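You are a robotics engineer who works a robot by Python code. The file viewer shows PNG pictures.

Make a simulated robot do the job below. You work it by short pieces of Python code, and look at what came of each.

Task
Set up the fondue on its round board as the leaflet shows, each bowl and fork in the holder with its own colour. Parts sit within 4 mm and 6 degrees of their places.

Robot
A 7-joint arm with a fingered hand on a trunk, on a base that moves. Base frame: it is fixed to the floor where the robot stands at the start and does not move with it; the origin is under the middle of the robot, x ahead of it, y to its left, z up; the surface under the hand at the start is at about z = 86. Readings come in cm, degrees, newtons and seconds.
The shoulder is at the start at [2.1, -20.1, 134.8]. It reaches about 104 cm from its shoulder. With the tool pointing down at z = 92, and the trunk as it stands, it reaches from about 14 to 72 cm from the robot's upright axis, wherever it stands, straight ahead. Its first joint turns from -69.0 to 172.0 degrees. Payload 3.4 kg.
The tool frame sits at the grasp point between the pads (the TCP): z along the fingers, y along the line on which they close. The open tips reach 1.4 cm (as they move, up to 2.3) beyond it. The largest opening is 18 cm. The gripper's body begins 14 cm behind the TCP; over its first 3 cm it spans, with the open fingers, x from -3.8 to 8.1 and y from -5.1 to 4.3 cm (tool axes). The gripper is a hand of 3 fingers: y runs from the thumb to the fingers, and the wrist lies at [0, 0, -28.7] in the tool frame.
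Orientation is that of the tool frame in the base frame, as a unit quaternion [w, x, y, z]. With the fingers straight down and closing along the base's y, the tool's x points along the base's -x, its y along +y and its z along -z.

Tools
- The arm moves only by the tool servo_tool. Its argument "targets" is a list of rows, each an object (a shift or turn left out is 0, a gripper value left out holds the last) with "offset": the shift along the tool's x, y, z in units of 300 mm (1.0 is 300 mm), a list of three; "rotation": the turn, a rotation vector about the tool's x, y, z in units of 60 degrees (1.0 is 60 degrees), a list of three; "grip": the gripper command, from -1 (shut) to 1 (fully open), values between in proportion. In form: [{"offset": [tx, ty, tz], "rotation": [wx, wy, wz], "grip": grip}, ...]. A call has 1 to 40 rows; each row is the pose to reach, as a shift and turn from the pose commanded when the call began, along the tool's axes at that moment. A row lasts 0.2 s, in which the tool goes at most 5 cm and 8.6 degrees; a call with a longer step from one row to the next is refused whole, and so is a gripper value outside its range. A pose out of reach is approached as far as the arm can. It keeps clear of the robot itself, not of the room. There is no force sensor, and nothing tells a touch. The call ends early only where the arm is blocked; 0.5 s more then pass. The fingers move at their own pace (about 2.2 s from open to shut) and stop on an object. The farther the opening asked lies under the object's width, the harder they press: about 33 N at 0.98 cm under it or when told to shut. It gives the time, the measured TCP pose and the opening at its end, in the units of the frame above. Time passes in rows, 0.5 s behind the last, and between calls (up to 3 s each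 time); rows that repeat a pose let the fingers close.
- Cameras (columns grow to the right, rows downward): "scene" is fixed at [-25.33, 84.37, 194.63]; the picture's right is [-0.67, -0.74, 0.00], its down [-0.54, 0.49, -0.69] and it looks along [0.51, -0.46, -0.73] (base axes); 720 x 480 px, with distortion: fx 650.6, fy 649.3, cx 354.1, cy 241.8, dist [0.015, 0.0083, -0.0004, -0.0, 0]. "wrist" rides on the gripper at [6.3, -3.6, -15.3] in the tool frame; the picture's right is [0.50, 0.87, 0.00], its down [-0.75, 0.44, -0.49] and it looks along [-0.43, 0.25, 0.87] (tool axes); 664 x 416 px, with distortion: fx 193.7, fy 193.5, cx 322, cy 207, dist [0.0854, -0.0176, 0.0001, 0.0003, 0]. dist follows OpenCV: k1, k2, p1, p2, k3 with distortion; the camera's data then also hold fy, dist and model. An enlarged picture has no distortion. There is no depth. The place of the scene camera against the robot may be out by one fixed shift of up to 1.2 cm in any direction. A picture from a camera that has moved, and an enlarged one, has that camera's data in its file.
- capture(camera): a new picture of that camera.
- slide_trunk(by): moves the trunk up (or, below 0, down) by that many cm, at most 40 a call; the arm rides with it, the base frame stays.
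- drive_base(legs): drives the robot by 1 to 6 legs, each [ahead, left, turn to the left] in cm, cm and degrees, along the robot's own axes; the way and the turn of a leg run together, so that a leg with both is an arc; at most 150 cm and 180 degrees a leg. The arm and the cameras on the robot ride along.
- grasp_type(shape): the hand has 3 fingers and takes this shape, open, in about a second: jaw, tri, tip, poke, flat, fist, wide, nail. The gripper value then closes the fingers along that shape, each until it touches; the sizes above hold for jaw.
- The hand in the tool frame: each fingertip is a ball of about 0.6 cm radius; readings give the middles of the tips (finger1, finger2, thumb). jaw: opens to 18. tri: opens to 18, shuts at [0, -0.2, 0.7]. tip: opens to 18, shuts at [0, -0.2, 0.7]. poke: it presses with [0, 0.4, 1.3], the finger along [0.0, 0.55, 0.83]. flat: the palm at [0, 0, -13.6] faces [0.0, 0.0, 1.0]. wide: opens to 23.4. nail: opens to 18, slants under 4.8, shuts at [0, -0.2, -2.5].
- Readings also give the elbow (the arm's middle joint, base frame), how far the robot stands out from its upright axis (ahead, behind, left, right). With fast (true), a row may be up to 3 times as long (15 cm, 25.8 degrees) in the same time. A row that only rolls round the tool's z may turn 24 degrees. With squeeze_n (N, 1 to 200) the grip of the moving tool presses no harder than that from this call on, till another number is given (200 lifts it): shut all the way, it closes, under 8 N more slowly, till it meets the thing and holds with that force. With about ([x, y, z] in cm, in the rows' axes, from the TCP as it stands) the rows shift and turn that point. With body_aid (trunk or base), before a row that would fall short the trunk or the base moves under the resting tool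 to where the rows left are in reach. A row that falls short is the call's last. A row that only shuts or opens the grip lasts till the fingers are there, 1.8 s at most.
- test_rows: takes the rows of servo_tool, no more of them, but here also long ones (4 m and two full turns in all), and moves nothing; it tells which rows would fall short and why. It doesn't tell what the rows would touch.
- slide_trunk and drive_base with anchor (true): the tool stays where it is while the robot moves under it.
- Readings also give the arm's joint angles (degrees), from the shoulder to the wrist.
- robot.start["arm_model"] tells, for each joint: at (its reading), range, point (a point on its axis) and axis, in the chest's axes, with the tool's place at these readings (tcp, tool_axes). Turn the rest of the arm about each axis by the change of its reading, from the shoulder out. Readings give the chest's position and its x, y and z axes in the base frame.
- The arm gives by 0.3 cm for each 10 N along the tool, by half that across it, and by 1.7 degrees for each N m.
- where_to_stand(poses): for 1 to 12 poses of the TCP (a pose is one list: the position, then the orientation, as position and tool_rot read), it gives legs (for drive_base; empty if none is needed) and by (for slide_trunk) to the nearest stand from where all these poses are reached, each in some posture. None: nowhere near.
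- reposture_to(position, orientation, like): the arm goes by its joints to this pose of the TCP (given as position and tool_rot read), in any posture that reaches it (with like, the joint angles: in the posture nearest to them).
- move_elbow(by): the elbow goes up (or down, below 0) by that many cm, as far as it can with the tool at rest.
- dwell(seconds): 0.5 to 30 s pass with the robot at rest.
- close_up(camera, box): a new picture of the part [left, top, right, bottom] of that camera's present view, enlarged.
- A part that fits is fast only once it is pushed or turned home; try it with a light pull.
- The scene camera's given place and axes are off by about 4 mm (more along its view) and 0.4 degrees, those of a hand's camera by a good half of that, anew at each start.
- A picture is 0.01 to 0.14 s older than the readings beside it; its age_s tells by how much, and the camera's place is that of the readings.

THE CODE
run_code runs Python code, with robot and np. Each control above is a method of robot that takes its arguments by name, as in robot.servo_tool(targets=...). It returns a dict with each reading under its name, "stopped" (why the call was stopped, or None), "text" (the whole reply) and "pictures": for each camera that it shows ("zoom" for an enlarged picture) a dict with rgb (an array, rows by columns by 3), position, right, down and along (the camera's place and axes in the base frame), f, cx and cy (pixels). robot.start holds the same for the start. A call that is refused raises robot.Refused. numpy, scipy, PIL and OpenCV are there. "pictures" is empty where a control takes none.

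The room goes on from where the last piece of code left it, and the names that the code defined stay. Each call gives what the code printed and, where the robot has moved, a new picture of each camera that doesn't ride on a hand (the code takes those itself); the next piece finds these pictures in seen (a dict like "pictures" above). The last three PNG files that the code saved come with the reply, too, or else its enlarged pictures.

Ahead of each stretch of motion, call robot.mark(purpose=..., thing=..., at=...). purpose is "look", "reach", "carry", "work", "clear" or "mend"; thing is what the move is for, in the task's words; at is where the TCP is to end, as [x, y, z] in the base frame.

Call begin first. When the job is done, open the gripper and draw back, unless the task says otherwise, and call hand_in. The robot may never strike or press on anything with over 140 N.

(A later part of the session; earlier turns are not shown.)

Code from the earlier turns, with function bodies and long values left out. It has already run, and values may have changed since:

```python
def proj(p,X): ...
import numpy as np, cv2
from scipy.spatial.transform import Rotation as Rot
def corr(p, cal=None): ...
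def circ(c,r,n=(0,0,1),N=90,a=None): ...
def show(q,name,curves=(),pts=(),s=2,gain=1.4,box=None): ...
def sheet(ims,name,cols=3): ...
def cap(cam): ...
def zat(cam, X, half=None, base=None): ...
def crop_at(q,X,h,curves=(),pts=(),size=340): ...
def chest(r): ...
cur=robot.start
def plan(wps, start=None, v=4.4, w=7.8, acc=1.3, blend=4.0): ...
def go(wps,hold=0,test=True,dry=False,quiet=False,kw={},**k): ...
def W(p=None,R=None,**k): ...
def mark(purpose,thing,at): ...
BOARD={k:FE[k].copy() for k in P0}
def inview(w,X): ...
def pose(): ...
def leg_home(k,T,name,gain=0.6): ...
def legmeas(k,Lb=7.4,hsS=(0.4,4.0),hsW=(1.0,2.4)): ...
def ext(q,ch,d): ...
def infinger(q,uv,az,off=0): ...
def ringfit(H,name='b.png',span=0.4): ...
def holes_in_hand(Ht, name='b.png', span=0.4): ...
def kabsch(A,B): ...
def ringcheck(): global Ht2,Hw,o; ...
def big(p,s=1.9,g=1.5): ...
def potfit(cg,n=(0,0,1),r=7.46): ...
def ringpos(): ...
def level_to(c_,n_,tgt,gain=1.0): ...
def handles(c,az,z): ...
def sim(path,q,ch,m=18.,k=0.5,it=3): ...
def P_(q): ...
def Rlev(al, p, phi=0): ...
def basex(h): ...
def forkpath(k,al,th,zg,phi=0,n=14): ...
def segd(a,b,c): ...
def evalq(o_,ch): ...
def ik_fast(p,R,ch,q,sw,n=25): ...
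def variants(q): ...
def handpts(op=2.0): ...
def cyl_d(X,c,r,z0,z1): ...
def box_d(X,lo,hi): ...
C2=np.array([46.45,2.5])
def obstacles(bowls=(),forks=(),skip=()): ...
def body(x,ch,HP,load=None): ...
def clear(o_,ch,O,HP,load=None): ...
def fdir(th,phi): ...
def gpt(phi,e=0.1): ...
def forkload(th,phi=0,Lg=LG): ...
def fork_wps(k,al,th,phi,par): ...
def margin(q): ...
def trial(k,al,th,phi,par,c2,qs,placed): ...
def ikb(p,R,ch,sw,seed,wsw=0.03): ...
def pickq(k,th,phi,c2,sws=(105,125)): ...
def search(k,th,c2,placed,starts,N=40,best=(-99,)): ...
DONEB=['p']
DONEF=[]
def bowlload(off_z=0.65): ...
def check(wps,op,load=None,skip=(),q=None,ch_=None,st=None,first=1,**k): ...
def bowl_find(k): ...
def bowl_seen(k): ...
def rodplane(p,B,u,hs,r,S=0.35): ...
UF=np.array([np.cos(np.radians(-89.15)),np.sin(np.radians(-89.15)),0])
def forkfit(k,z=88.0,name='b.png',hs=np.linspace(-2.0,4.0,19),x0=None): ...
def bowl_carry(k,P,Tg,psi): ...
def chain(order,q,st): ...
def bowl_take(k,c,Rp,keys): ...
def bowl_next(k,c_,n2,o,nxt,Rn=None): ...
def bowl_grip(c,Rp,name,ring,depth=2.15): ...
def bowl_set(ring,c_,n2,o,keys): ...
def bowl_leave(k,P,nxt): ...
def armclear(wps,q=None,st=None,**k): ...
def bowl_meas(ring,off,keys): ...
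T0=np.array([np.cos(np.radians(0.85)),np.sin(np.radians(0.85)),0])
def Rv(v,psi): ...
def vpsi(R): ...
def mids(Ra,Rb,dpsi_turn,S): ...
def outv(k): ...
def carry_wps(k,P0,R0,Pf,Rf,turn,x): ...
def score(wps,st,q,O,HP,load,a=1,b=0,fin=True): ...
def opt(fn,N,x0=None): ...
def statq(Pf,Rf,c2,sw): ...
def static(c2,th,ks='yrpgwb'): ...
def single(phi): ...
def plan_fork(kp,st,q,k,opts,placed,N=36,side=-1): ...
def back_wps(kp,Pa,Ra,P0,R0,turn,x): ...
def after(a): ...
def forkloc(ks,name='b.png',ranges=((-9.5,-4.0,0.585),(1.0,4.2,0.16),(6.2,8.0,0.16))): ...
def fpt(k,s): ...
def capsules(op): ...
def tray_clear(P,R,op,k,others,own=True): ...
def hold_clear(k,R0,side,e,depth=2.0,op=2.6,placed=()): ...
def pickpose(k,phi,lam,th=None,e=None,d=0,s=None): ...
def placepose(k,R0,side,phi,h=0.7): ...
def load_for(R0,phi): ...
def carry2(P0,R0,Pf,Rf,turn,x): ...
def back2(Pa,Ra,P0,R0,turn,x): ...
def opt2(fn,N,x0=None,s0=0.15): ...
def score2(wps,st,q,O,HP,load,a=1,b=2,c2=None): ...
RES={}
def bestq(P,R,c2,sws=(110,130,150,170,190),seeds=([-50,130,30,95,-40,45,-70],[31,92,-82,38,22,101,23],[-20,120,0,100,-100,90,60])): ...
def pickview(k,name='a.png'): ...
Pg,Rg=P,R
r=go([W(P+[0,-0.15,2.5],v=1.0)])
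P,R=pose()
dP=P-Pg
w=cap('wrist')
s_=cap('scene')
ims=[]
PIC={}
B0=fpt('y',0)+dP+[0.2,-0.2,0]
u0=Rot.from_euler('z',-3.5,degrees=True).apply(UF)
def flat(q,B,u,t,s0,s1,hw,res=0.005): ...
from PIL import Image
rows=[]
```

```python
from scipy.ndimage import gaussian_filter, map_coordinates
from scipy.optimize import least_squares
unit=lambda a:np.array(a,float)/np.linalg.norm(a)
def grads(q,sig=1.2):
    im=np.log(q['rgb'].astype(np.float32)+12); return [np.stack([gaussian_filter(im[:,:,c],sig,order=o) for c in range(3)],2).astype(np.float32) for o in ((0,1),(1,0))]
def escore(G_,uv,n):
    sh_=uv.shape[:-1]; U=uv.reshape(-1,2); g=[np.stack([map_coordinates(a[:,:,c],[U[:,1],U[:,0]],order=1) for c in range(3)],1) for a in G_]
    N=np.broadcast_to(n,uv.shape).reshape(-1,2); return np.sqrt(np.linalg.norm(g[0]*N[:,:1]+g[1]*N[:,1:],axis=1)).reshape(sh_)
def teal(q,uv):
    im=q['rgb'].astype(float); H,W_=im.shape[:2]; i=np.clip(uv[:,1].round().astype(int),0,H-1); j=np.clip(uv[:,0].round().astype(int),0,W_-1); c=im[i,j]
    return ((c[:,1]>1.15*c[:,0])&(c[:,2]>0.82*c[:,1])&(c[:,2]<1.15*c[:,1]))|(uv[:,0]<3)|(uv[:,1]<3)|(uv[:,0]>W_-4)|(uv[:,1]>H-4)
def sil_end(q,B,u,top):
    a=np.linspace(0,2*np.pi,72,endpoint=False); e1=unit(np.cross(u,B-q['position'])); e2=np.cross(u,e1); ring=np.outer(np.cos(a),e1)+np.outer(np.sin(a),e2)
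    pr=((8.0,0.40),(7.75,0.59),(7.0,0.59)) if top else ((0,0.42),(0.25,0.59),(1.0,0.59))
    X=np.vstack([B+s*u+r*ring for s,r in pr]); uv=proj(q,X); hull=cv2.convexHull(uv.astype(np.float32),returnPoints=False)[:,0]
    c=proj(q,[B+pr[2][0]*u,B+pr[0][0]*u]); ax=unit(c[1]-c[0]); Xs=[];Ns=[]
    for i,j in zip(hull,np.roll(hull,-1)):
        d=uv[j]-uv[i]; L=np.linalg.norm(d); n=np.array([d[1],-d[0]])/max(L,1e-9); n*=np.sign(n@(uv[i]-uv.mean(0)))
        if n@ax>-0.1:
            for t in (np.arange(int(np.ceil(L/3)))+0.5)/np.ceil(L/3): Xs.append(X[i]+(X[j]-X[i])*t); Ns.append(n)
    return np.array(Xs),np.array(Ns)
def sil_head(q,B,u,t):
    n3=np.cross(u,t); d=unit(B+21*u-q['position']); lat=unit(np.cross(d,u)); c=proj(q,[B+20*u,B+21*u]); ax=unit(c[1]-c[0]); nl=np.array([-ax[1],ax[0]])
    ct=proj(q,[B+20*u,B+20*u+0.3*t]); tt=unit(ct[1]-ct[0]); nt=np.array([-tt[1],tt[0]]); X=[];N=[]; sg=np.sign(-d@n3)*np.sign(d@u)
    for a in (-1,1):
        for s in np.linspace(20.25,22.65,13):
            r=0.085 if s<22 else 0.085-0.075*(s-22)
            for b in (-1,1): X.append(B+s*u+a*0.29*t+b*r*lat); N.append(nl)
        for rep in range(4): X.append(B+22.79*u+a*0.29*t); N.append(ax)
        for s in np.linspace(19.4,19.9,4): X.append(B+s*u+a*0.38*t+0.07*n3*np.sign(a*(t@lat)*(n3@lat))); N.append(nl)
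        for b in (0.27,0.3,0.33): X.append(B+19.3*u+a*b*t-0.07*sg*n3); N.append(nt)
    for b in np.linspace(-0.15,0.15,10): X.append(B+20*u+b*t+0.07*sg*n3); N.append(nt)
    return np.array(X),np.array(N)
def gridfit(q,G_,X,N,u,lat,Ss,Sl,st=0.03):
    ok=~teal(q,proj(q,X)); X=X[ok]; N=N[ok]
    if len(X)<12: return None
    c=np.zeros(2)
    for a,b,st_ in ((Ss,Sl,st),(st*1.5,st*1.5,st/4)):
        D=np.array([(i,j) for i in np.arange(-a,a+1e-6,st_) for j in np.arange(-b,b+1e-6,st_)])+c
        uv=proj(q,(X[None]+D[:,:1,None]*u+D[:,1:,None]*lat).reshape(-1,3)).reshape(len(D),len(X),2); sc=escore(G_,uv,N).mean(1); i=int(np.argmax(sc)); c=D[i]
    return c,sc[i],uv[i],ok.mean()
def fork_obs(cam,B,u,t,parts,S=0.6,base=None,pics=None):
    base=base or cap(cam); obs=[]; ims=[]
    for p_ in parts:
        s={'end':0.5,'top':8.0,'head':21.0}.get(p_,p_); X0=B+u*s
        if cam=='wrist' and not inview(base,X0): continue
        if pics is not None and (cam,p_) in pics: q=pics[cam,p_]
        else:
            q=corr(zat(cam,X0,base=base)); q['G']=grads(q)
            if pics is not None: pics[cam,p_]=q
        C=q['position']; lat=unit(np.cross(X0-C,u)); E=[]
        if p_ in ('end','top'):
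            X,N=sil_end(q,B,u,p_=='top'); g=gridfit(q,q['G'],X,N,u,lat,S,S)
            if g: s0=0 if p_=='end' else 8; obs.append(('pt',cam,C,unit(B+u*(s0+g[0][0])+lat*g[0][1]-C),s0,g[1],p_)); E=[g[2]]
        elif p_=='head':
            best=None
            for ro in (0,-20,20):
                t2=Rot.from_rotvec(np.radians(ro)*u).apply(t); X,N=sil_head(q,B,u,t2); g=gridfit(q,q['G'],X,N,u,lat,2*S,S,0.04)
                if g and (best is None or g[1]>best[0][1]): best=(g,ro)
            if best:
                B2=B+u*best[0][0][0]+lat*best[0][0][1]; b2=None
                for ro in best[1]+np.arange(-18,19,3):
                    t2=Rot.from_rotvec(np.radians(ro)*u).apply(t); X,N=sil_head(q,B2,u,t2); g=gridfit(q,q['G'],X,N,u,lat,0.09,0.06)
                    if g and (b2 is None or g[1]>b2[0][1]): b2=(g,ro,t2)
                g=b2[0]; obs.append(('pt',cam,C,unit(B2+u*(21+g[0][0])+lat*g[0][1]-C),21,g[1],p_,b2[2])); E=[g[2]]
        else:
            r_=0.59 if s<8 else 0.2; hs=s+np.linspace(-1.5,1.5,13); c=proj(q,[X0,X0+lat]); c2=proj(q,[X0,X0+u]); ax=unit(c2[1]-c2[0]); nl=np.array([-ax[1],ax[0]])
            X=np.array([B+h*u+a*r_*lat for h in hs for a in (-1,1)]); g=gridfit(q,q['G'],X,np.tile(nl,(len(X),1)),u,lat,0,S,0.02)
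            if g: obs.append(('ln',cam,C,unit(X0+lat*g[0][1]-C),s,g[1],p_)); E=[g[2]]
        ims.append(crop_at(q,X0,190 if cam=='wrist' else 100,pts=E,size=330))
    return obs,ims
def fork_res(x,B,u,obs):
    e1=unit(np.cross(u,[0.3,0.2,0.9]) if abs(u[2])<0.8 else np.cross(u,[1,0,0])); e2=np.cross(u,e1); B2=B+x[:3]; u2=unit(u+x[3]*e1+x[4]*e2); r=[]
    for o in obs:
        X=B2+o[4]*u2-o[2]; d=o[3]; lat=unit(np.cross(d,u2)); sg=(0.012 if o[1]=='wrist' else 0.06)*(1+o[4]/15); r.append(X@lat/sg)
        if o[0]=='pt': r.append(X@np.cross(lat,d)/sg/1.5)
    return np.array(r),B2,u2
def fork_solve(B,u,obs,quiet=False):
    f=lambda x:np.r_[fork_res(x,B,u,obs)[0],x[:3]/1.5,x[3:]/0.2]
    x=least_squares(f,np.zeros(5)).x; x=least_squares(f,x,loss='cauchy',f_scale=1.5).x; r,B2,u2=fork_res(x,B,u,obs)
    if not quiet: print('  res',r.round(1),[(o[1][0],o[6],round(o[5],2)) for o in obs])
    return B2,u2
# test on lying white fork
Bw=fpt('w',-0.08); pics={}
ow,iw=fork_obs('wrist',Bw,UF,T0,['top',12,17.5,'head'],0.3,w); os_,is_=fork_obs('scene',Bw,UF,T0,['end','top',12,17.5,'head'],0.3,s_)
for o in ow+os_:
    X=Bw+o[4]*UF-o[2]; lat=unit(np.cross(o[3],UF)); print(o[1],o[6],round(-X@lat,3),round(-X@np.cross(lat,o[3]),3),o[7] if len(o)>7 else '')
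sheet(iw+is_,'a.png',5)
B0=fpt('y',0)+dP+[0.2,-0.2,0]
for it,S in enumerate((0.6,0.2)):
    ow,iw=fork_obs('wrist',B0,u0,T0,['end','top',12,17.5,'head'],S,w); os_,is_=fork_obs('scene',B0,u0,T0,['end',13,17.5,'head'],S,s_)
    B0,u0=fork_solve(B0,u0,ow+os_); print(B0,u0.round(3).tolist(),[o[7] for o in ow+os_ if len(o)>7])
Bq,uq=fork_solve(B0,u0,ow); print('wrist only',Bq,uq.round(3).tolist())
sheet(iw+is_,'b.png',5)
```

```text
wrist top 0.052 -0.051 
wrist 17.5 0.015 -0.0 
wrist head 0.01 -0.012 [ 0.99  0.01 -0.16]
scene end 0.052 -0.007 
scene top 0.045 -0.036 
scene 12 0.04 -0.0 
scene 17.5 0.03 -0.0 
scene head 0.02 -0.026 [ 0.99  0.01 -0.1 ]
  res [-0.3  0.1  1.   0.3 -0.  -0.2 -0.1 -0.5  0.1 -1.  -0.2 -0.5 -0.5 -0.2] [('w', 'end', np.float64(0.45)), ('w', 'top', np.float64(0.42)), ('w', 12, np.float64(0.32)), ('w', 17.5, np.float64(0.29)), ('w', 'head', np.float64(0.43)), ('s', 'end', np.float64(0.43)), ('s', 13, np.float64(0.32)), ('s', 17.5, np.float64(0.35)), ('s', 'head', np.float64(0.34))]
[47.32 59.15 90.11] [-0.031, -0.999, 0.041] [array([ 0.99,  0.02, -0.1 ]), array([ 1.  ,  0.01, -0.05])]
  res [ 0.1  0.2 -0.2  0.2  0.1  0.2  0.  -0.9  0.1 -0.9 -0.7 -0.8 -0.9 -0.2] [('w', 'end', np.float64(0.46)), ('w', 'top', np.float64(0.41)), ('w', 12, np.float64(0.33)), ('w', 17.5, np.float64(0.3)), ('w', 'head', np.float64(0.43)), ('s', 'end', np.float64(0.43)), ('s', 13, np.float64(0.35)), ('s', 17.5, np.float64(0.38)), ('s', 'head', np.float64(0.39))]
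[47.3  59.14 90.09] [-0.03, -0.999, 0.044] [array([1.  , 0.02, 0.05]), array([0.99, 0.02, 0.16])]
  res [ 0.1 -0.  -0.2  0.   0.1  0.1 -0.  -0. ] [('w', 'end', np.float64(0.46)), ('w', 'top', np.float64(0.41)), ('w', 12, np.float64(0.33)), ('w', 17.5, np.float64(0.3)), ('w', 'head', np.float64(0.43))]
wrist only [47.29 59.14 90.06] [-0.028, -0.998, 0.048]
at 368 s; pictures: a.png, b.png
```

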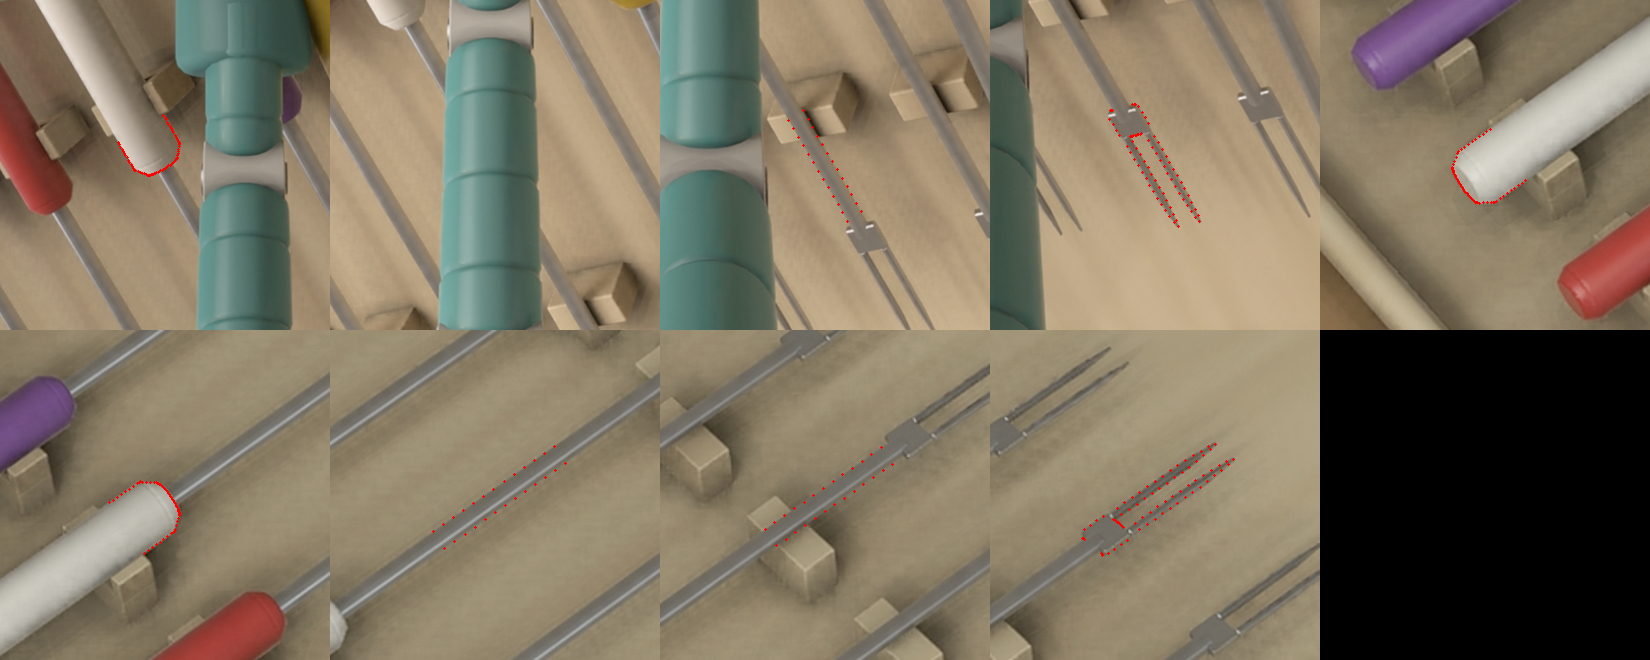

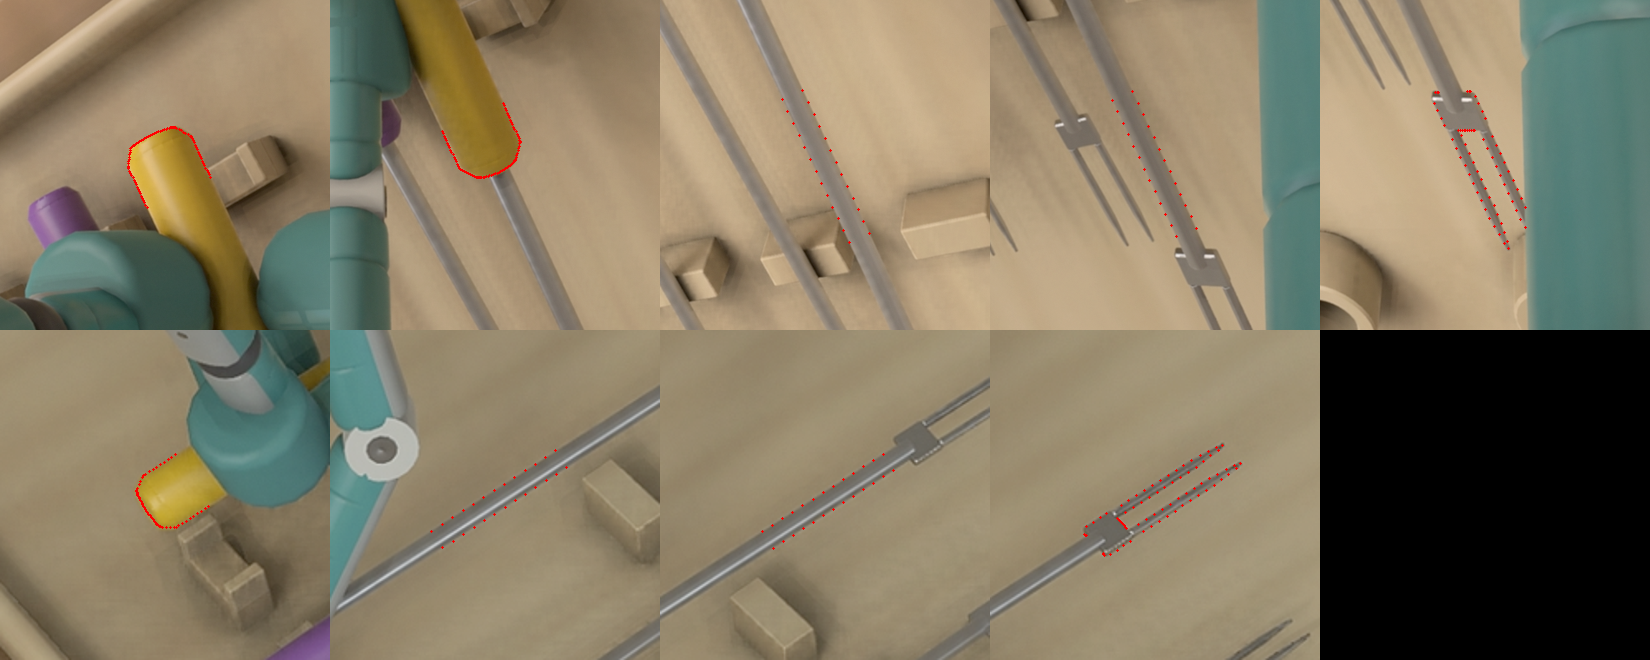

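```python
P,R=pose(); H={'B':R.inv().apply(B0-P),'u':R.inv().apply(u0),'t':R.inv().apply(unit(T0-u0*(T0@u0)))}
print({a:b.round(3).tolist() for a,b in H.items()},[round(float((np.array(x)-H['B'])@H['u']),2) for x in cur['fingertips']])
def hload(H): return np.array([np.r_[H['B']+H['u']*s,0.6 if s<8 else 0.4] for s in np.linspace(0.6,22.6,14)])
def hplace(k,H,h,side,o=0,dpsi=0):
    t=unit(H['t']-H['u']*(H['t']@H['u'])); M=np.c_[H['u'],t,np.cross(H['u'],t)]; tt=Rot.from_euler('z',dpsi,degrees=True).apply(side*T0); N=np.c_[[0,0,1.],tt,np.cross([0,0,1.],tt)]; Rf=Rot.from_matrix(N@M.T)
    return np.r_[BOARD['h'+k][:2],90.71+h]+o-Rf.apply(H['B']),Rf
def held(name='b.png',S=0.35,cams=('wrist',),its=2,parts=('end','top',12,17.5,'head')):
    P,R=pose(); B=P+R.apply(H['B']); u=R.apply(H['u']); t=R.apply(H['t']); pics={}; bs={c:cap(c) for c in cams}
    for it in range(its):
        obs=[];ims=[]
        for c in cams:
            o,i=fork_obs(c,B,u,t,list(parts),S if it==0 else 0.15,bs[c],pics); obs+=o; ims+=i
        B,u=fork_solve(B,u,obs,quiet=it<its-1); t=unit(t-u*(t@u))
    if name: sheet(ims,name,5)
    N={'B':R.inv().apply(B-P),'u':R.inv().apply(u),'t':R.inv().apply(t)}
    print('  in hand: B moved',N['B']-H['B'],'turned',np.degrees(np.arccos(min(1,N['u']@H['u']))).round(2),'| B',B,'u',u.round(3).tolist(),'roll',[round(np.degrees(np.arcsin(np.cross(t,o[7])@u))) for o in obs if len(o)>7],'tips s',[round(float((np.array(x)-N['B'])@N['u']),2) for x in cur['fingertips']])
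    H.update(N); return B,u
def carry3(P,R,Pf,Rf,turn,x):
    w_=carry2(P,R,Pf,Rf,turn,x); w_[0]=W(P+[0,-0.5,3.5],R,v=2.5,b=2.5); return w_
Pf,Rf=hplace('y',H,0.8,-1); print(Pf,Rf.apply([0,0,1]))
ch=chest(cur); O2=obstacles(DONEB,DONEF,['hy'])
c=opt2(lambda x:score2(carry3(P,R,Pf,Rf,-1,x),(P,R),cur['joint angles'],O2,handpts(1.5),hload(H),a=2),250,x0=RES[(-8,-1)][3]); print(c)
wps=carry3(P,R,Pf,Rf,-1,c[3]); qf,_=check(wps,1.5,hload(H),['hy'],first=2); go(wps,dry=True)
for p_,R_,g_ in plan(wps)[::3]: print(p_,R_.apply([0,0,1]),R_.apply(H['u']))
```

```text
{'B': [2.16, -2.352, 1.976], 'u': [-0.514, 0.787, -0.34], 't': [0.857, 0.46, -0.231]} [3.57, 3.79, 2.93]
[61.98 -2.72 95.14] [ 0.22  0.92 -0.34]
(np.float64(3.19673922021368), ((2.9, 'pot', (12, 6)), 24, 7, 21, 21, 490, 65), array([ 26.65,  99.84, -84.06,  53.58,  29.37,  90.72,  15.93]), array([ -0.17,   0.44,   7.21,  18.18,   0.24,   0.72,  -0.39,  21.76,  -0.05,   6.19, 104.13,  -0.64,  12.  ,   3.78]))
30 rows err 0.0 margin 7 jump 12 clear (2.6, 'bowly', (27, 25)) q [ 25. 100. -83.  54.  30.  91.  16.] sw 139
30 rows; TEST: every row is in reach
fingertips at the last pose, as now bent (base frame): [[61.1, -1.7, 95.1], [62.8, -2.4, 95.3], [62.7, -2.6, 94.5]]
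[46.88 55.43 92.01] [-0.22  0.31 -0.93] [-0.03 -1.    0.04]
[47.81 52.38 95.94] [-0.23  0.33 -0.92] [-0.2  -0.98  0.07]
[49.72 46.84 98.63] [-0.23  0.38 -0.9 ] [-0.53 -0.83  0.17]
[ 51.62  41.28 101.16] [-0.21  0.42 -0.88] [-0.76 -0.58  0.29]
[ 53.5   35.57 102.59] [-0.18  0.46 -0.87] [-0.86 -0.26  0.43]
[ 56.65  25.22 102.09] [-0.19  0.6  -0.78] [-0.8  -0.04  0.6 ]
[59.8  14.46 99.96] [-0.14  0.73 -0.67] [-0.63  0.11  0.77]
[61.39  6.37 98.65] [-0.04  0.84 -0.54] [-0.39  0.16  0.91]
[61.8   0.69 98.01] [ 0.11  0.91 -0.41] [-0.14  0.08  0.99]
[61.97 -2.49 97.2 ] [ 0.22  0.92 -0.34] [-0. -0.  1.]
at 368 s; pictures: scene
```

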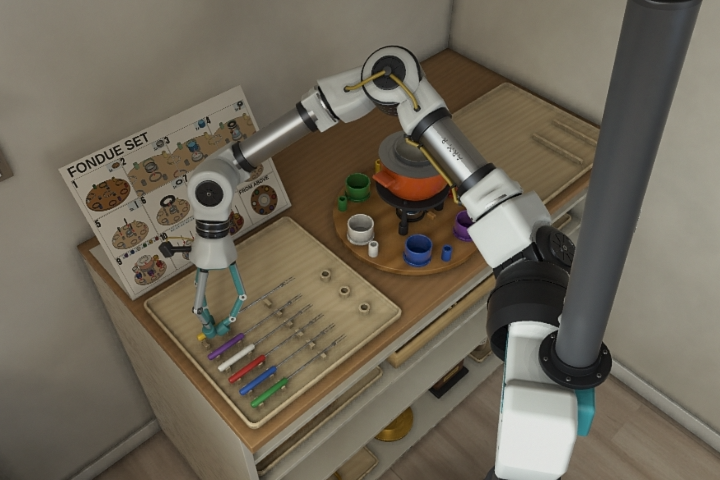

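```python
_clear0=globals().get('_clear0',clear)
def clear(o_,ch,O,HP,load=None):
    best=_clear0(o_,ch,O,HP,load)
    if load is not None:
        for i,x in enumerate(o_):
            S=body(x,ch,HP,load); L=S[len(HP):len(HP)+len(load)]; A=np.vstack([S[-12:],np.r_[x[1][1],8],np.r_[x[1][1]*0.8+x[1][3]*0.2,7]]); d=(np.linalg.norm(L[:,None,:3]-A[None,:,:3],axis=2)-A[None,:,3]).min()-1.5
            if d<best[0]: best=(round(float(d),1),'ownarm',(i,0))
    return best
o_=sim(plan(wps),cur['joint angles'],ch,14,0.7)
print(clear(o_,ch,{},handpts(1.5),hload(H)))
if clear(o_,ch,{},handpts(1.5),hload(H))[0]>2:
    Pf,Rf=hplace('y',H,1.0,-1); wps=carry3(P,R,Pf,Rf,-1,c[3])
    r=go(wps); print(r['fingertips']); B,u=held()
    w=cap('wrist'); show(w,'a.png',s=2)
```

```text
(19.7, 'ownarm', (20, 0))
t 374.9 stop None P [62.29 -2.74 95.78] (read [62.3, -2.98, 95.53] ) z [0.213, 0.917, -0.336] yaw -0.79 open 1.37 
  q [21.5, 101.8, -80.2, 56.7, 30.7, 89.7, 14.8] elbow [26.46, -13.2, 121.54] base [-10.77, 32.19, 35.4] trunk -27.3
[[1.31, 0.73, 0.71], [-0.54, 0.02, 0.4], [0.0, -0.7, 0.46]]
  res [-0.  -0.   9.5  0.  -4.   2.4 -0.4  0. ] [('w', 'end', np.float64(0.45)), ('w', 'top', np.float64(0.43)), ('w', 12, np.float64(0.19)), ('w', 17.5, np.float64(0.19)), ('w', 'head', np.float64(0.13))]
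  in hand: B moved [-0.13 -0.18  0.32] turned 4.49 | B [62.22 -1.62 91.96] u [-0.062, -0.05, 0.997] roll [-38] tips s [3.56, 3.96, 3.12]
at 375 s; pictures: scene, b.png, a.png
```

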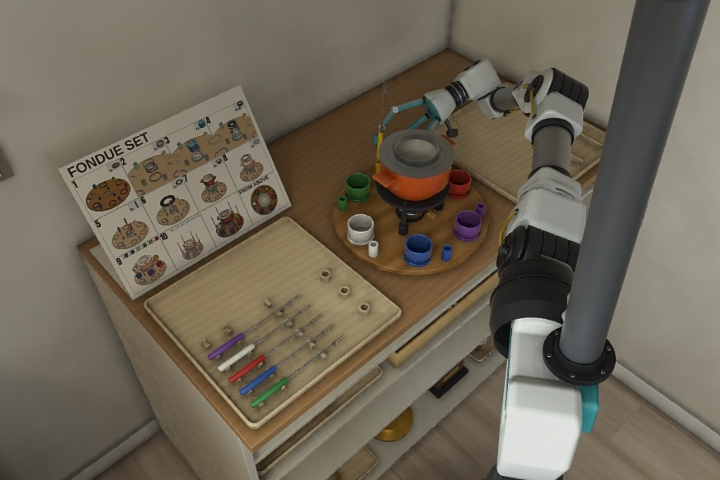

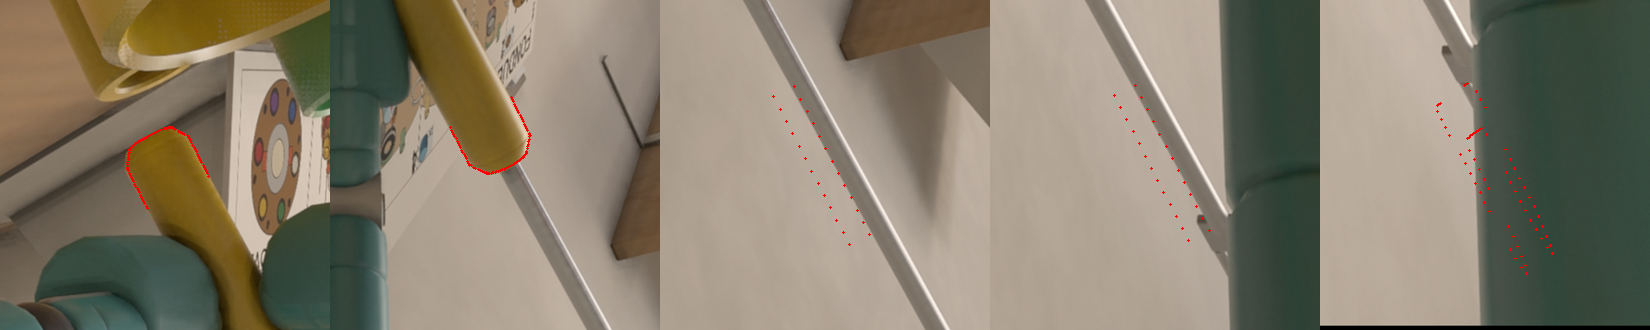

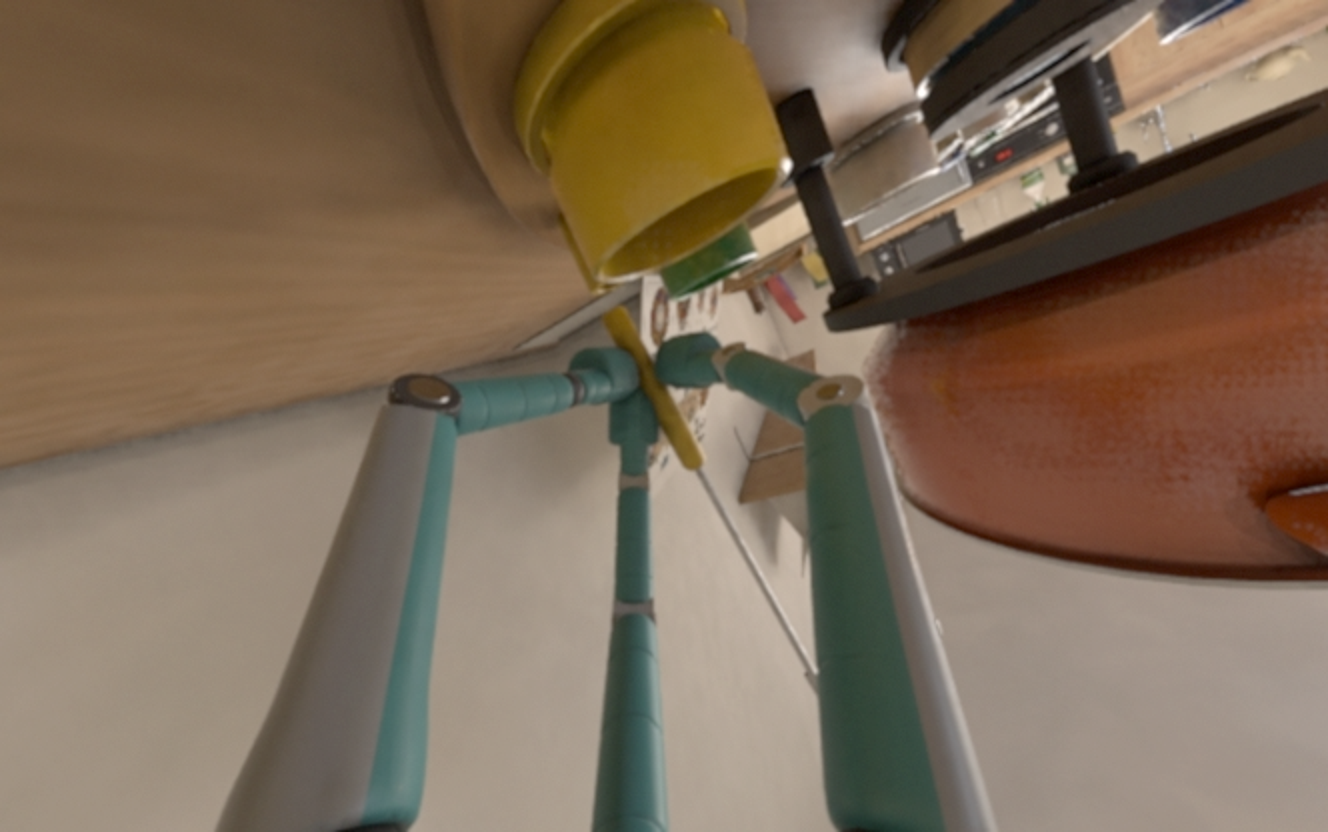

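```python
B,u=held('b.png',S=0.9,cams=('wrist',),its=3,parts=('end','top',12,16.5))
P,R=pose(); s_=cap('scene'); Hy=BOARD['hy'][:3]
q=corr(zat('scene',B+u*11,half=60,base=s_))
q2=corr(zat('wrist',Hy+[0,0,0.7]))
sheet([crop_at(q,B+u*10,300,pts=[proj(q,[B+u*s for s in np.arange(0,23.,1)])],curves=[proj(q,circ(Hy,1.08))],size=760),crop_at(q2,Hy+[0,0,0.7],200,pts=[proj(q2,circ(Hy,1.08)),proj(q2,circ(Hy,0.64))],size=760)],'a.png',2)
```

```text
res [ 0.  -0.  -0.1  0.  -0.1  0.1] [('w', 'end', np.float64(0.44)), ('w', 'top', np.float64(0.43)), ('w', 12, np.float64(0.45)), ('w', 16.5, np.float64(0.44))]
  in hand: B moved [-0.03  0.    0.04] turned 1.62 | B [62.25 -1.58 91.97] u [-0.09, -0.047, 0.995] roll [] tips s [3.58, 3.93, 3.09]
Traceback (most recent call last):
  File "code213", line 5, in <module>
    sheet([crop_at(q,B+u*10,300,pts=[proj(q,[B+u*s for s in np.arange(0,23.,1)])],curves=[proj(q,circ(Hy,1.08))],size=760),crop_at(q2,Hy+[0,0,0.7],200,pts=[proj(q2,circ(Hy,1.08)),proj(q2,circ(Hy,0.64))],size=760)],'a.png',2)
           ~~~~~~~^^^^^^^^^^^^^^^^^^^^^^^^^^^^^^^^^^^^^^^^^^^^^^^^^^^^^^^^^^^^^^^^^^^^^^^^^^^^^^^^^^^^^^^^^^^^^^^^^^^^^^^^
  File "code11", line 5, in crop_at
    return show(q,None,curves,pts,box=(int(u[0]-h),int(u[1]-h),int(u[0]+h),int(u[1]+h)),s=size/2/h)
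  File "code7", line 4, in proj
    X=np.atleast_2d(np.array(X,float)); d=X-p['position']
                                          ~^~~~~~~~~~~~~~
ValueError: operands could not be broadcast together with shapes (90,2) (3,)
at 375 s; pictures: b.png
```

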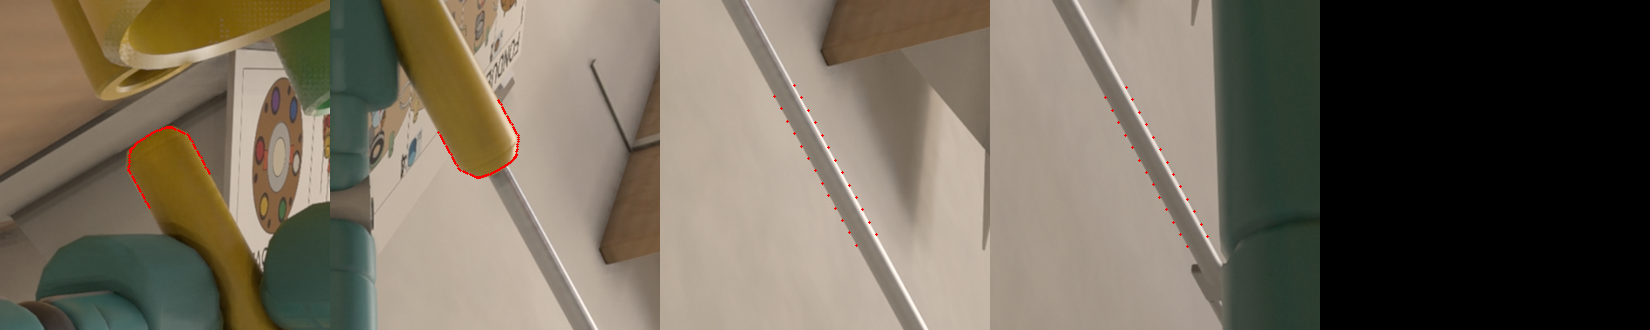

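```python
sheet([crop_at(q,B+u*10,300,pts=[proj(q,[B+u*s for s in np.arange(0,23.,1)])],curves=[circ(Hy,1.08)],size=760),crop_at(q2,Hy+[0,0,0.7],200,pts=[proj(q2,circ(Hy,1.08)[::2]),proj(q2,circ(Hy,0.64)[::3])],size=760)],'a.png',2)
print(BOARD, q2['position'])
```

```text
{'hy': array([61.65, -1.83, 90.71,  0.64]), 'hr': array([ 50.28, -12.79,  90.71,   0.63]), 'hp': array([35.1 , -8.42, 90.7 ,  0.64]), 'hb': array([31.26,  6.96, 90.71,  0.68]), 'hw': array([42.64, 17.92, 90.71,  0.66]), 'hg': array([57.83, 13.5 , 90.71,  0.64]), 's0': array([53.26,  2.66, 90.11,  0.62]), 's1': array([43.16, -3.39, 90.11,  0.62]), 's2': array([42.96,  8.41, 90.11,  0.63]), 'ry': array([57.19, -6.17, 88.21,  2.66]), 'rr': array([ 44.3 , -11.09,  88.21,   2.65]), 'rp': array([33.56, -2.36, 88.21,  2.7 ]), 'rb': array([35.74, 11.28, 88.21,  2.7 ]), 'rw': array([48.62, 16.19, 88.21,  2.66]), 'rg': array([59.35,  7.47, 88.21,  2.65]), 'rc': array([46.46,  2.56, 88.22,  2.97])} [ 54.93 -17.87  94.66]
at 375 s; pictures: a.png
```

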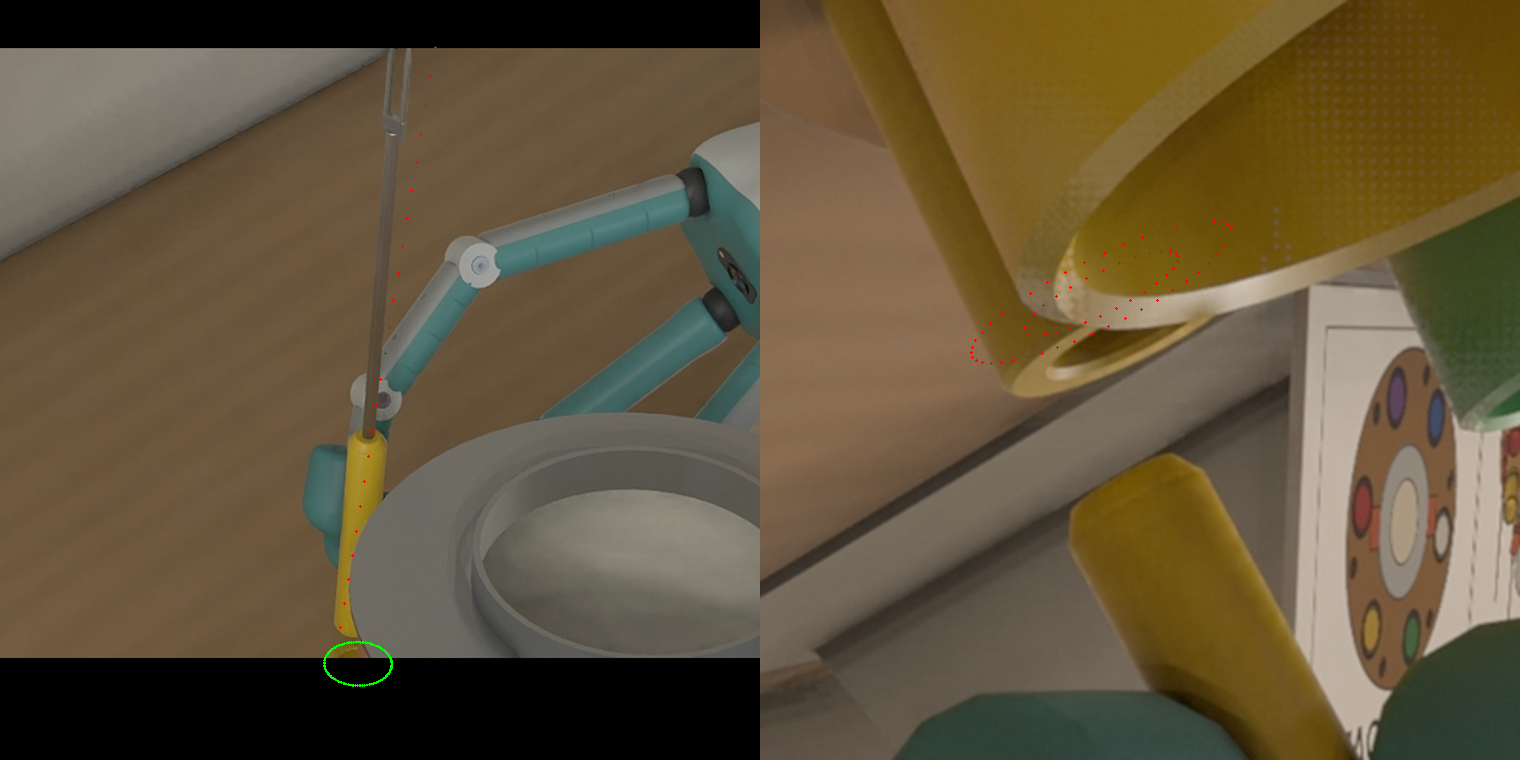

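```python
def occl(C,X,keys=None,m=0.12):
    O={'bowl'+k:(lambda X,k=k:cyl_d(X,BOARD['r'+k][:2],2.92,87,91.52)) for k in 'yrpbwg'}
    O['pot']=lambda X:np.minimum(cyl_d(X,C2,7.3,99,105.0),cyl_d(X,C2,4.7,105,106.6)); O['ring']=lambda X:cyl_d(X,C2,8.1,95.4,96.4); O['handles']=lambda X:box_d(X,[44.25,-8.2,102.5],[48.65,13.2,103.4])
    d=C-X; L=np.linalg.norm(d,axis=1,keepdims=True); ts=np.arange(0.4,min(32,L.min()-1),0.15); Y=(X[:,None]+ts[None,:,None]*(d/L)[:,None]).reshape(-1,3)
    return np.min([f(Y) for f in O.values()],0).reshape(len(X),-1).min(1)<m
def sil_holder(q,c,ri=0.68,ro=1.06):
    X=[];N=[]; d=c-q['position']; lat=unit(np.cross(d,[0,0,1])); dep=np.cross([0,0,1.],lat)
    for r,n in ((ro,60),(ri,36)):
        a=np.linspace(0,2*np.pi,n,endpoint=False); f=lambda a:c+r*(np.outer(np.cos(a),lat)+np.outer(np.sin(a),dep)); t=proj(q,f(a+0.01))-proj(q,f(a)); t/=np.linalg.norm(t,axis=1,keepdims=True); X+=list(f(a)); N+=list(np.c_[-t[:,1],t[:,0]])
    for sg in (-1,1):
        L=np.array([c+sg*1.08*lat-[0,0,h] for h in np.linspace(0.15,1.8,22)]); uv=proj(q,L); t=unit(uv[-1]-uv[0]); X+=list(L); N+=[[-t[1],t[0]]]*len(L)
    return np.array(X),np.array(N),lat
def holder_obs(cam,k,base=None,S=0.6,c0=None):
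    c=BOARD['h'+k][:3].copy() if c0 is None else np.array(c0); q=corr(zat(cam,c,base=base)); G_=grads(q); C=q['position']
    for it,S_ in enumerate((S,0.12)):
        X,N,lat=sil_holder(q,c); ok=~occl(C,X-(c-BOARD['h'+k][:3])*(0 if cam=='scene' else 0)); up=unit(np.cross(lat,c-C)); up*=np.sign(up[2])
        g=gridfit(q,G_,X[ok],N[ok],up,lat,S_,S_)
        if g is None: return None,None
        c=c+up*g[0][0]+lat*g[0][1]
    print('  holder',cam,'shift',c-BOARD['h'+k][:3],'score',round(g[1],2),'seen',round(ok.mean()*g[3],2))
    return ('hold',cam,C,unit(c-C),g[1],ok.mean()),crop_at(q,c,150 if cam=='wrist' else 60,pts=[g[2]],size=330)
w=cap('wrist'); s_=cap('scene'); P,R=pose(); t=R.apply(H['t'])
hw,i1=holder_obs('wrist','y',w); hs,i2=holder_obs('scene','y',s_,S=0.3)
ow,iw=fork_obs('wrist',B,u,t,['end','top',12,16.5],0.2,w)
u_=unit(u+0.06*np.array([0.7,0.7,0])); B_=B-[0.15,0.15,0.4]
os_,is_=fork_obs('scene',B_,u_,t,['end','top',12,17,'head'],0.5,s_)
sheet([i1,i2]+is_,'a.png',4)
```

```text
holder wrist shift [-0.09  0.12  0.34] score 0.4 seen 0.8
  holder scene shift [-0.03 -0.02 -0.01] score 0.4 seen 0.54
at 375 s; pictures: a.png
```

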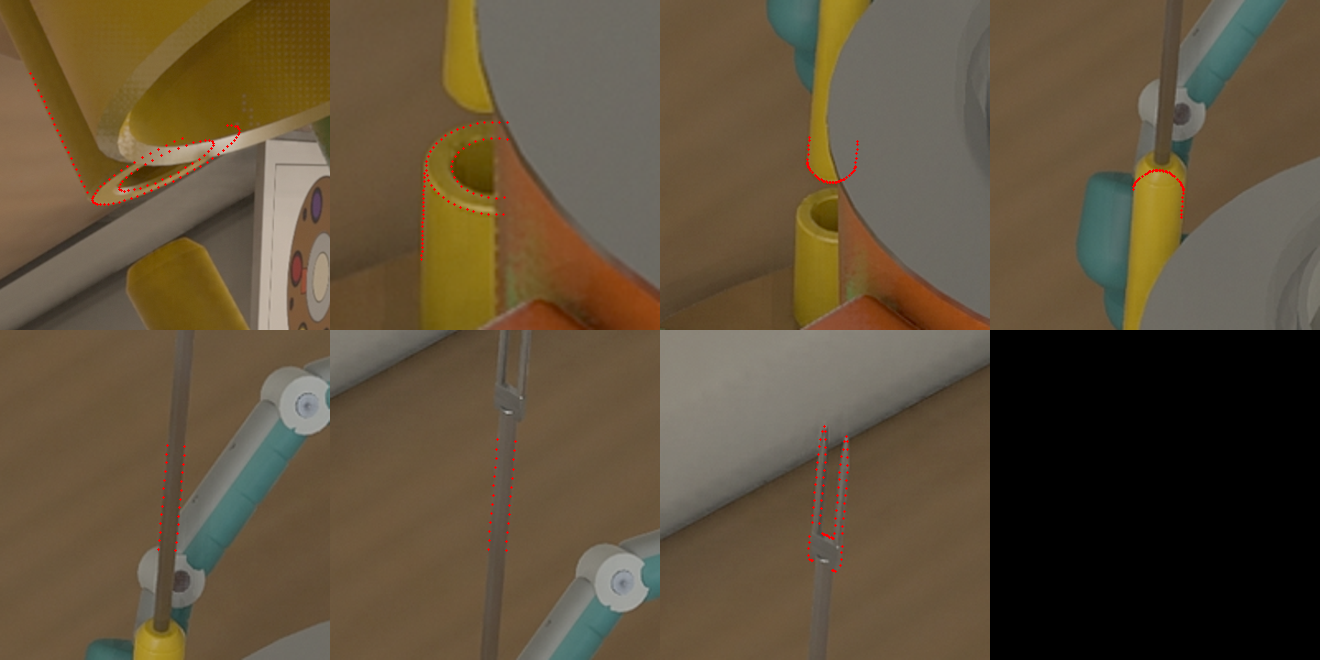

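```python
def joint(k,B,u,obs,hobs,extra=(),quiet=False):
    c=BOARD['h'+k][:3]
    def res(x):
        o={'wrist':x[5:8],'scene':x[8:11]}; ob=[(a[0],a[1],a[2]-o[a[1]])+tuple(a[3:]) for a in obs]; r,B2,u2=fork_res(x[:5],B,u,ob); rh=[]
        for h in hobs:
            X=c-(h[2]-o[h[1]]); lat=unit(np.cross(h[3],[0,0,1])); sg=0.02 if h[1]=='wrist' else 0.03; rh+=[X@lat/sg,X@np.cross(lat,h[3])/sg]
        for cam,C,d,X0,sg in extra:
            X=X0-(C-o[cam]); lat=unit(np.cross(d,[0,0,1])); rh+=[X@lat/sg,X@np.cross(lat,d)/sg]
        return np.r_[r,rh],B2,u2
    f=lambda x:np.r_[res(x)[0],x[:3]/2,x[3:5]/0.3,x[5:8]/0.5,x[8:11]/0.07]
    x=least_squares(f,np.zeros(11),loss='soft_l1').x; sol=least_squares(f,x,loss='cauchy',f_scale=1.5); x=sol.x; r,B2,u2=res(x); cov=np.linalg.inv(sol.jac.T@sol.jac)
    if not quiet: print('  res',r.round(1),[a[1][0]+str(a[6]) for a in obs])
    print('  end - holder',B2-c,'sd',np.sqrt(np.diag(cov))[:3],'u',u2.round(3).tolist(),'tilt',np.degrees(np.arccos(u2[2])).round(2),'wrist off',x[5:8],'scene off',x[8:11])
    return B2,u2,x[5:8]
B2,u2,o=joint('y',B,u,ow+os_,[hw,hs])
ow,iw=fork_obs('wrist',B2+o,u2,t,['end','top',12,16.5],0.15,w)
os_,is_=fork_obs('scene',B2,u2,t,['end','top',12,17,'head'],0.2,s_)
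B2,u2,o=joint('y',B2,u2,ow+os_,[hw,hs]); print([a[7] for a in os_ if len(a)>7],t)
sheet(iw+is_,'a.png',5)
```

```text
res [ 0.  -0.1 -0.1  0.  -0.1  0.1 -0.1 -0.1  0.1  3.4 -0.  -0.1 -0.  -0.   0.1  0.  -0.1 -0. ] ['wend', 'wtop', 'w12', 'w16.5', 'send', 'stop', 's12', 's17', 'shead']
  end - holder [ 0.56 -0.17  0.98] sd [0.03 0.06 0.03] u [-0.064, 0.015, 0.998] tilt 3.74 wrist off [-0.08  0.15  0.33] scene off [-0.03 -0.02 -0.01]
  res [ 0.1  0.  -0.2 -0.  -0.   0.2  0.1 -0.3 -0.1  0.  -0.  -0.   0.1 -0.  -0.  -0.1 -0.2  0.1] ['wend', 'wtop', 'w12', 'w16.5', 'send', 'stop', 's12', 's17', 'shead']
  end - holder [ 0.56 -0.17  0.95] sd [0.03 0.06 0.03] u [-0.064, 0.014, 0.998] tilt 3.74 wrist off [-0.09  0.13  0.33] scene off [-0.02 -0.02 -0.  ]
[array([-0.96, -0.26, -0.09])] [-1.   -0.01 -0.09]
at 375 s; pictures: a.png
```

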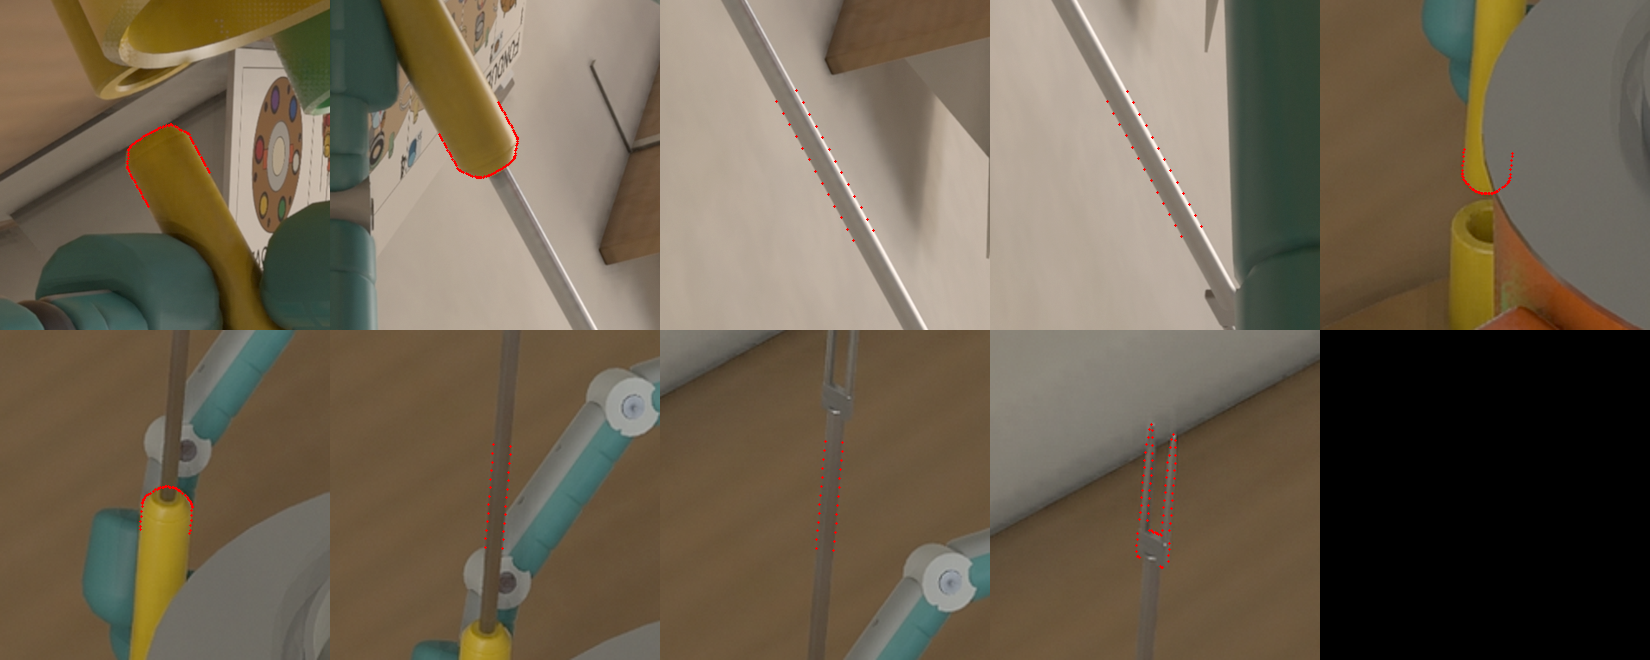

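```python
def tine_az(B,u,t,cam='scene',base=None,name=None):
    q=corr(zat(cam,B+21*u,base=base)); G_=grads(q,1.0); lat=unit(np.cross(B+21*u-q['position'],u)); out=[]
    for ro in np.arange(-40,41,2.5):
        t2=Rot.from_rotvec(np.radians(ro)*u).apply(unit(t-u*(t@u))); X,N=sil_head(q,B,u,t2); g=gridfit(q,G_,X,N,u,lat,0.15,0.12)
        if g: out.append((g[1],ro,t2))
    sc=np.array([a[0] for a in out]); w_=np.exp((sc-sc.max())/0.006); ro=(w_*np.array([a[1] for a in out])).sum()/w_.sum(); t2=Rot.from_rotvec(np.radians(ro)*u).apply(unit(t-u*(t@u)))
    print('  tines az',round((np.degrees(np.arctan2(t2[1],t2[0]))+90)%180-90,1),'score',sc.max().round(2)); return t2
t2=tine_az(B2,u2,t,base=s_)
H.update(B=R.inv().apply(B2+o-P),u=R.inv().apply(u2),t=R.inv().apply(t2)); print(H,[round(float((np.array(x)-H['B'])@H['u']),2) for x in cur['fingertips']])
def posecl(Pf,Rf,k,op=2.3,q=None):
    o_=sim([(Pf,Rf,None)],cur['joint angles'] if q is None else q,chest(cur),14,0.5,it=10); S=np.vstack([capsules(op),body(o_[0],chest(cur),handpts(op))[[6,7,8,9,10,17,18,19,20,21]+list(range(28,51))]]); S[:60,:3]=Pf+Rf.apply(S[:60,:3])
    d={a:round(float((f(S[:,:3])-S[:,3]).min()),2) for a,f in obstacles(DONEB,DONEF).items()}
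    return sorted(d.items(),key=lambda a:a[1])[:5],o_[0][0].round(0),round(o_[0][3],2)
for dp in (15,10,5,0):
    Pf,Rf=hplace('y',H,-1.5,-1,dpsi=dp); print(dp,Rf.apply([0,0,1]),posecl(Pf,Rf,'y'))
```

```text
tines az 14.4 score 0.36
{'B': array([ 2.09, -2.57,  2.03]), 'u': array([-0.46,  0.82, -0.34]), 't': array([ 0.86,  0.31, -0.41])} [3.52, 3.88, 3.02]
15 [ 0.17  0.93 -0.34] ([('hy', 0.15), ('bowly', 1.3), ('table', 2.38), ('pot', 4.62), ('legs', 4.69)], array([ 20.,  94., -77.,  45.,  27.,  95.,  21.]), np.float64(0.0))
10 [ 0.25  0.91 -0.34] ([('hy', 0.15), ('bowly', 1.35), ('table', 2.38), ('hr', 3.8), ('pot', 4.31)], array([ 21., 100., -82.,  57.,  34.,  88.,  17.]), np.float64(0.0))
5 [ 0.33  0.88 -0.34] ([('hy', 0.15), ('bowly', 1.41), ('table', 2.38), ('hr', 2.55), ('pot', 3.92)], array([ 22., 104., -86.,  66.,  39.,  82.,  14.]), np.float64(0.0))
0 [ 0.4   0.85 -0.34] ([('hy', 0.15), ('bowly', 1.1), ('hr', 1.44), ('table', 2.38), ('pot', 3.43)], array([ 24., 108., -88.,  74.,  43.,  76.,  11.]), np.float64(0.0))
at 375 s; pictures: 1799_zoom.png
```

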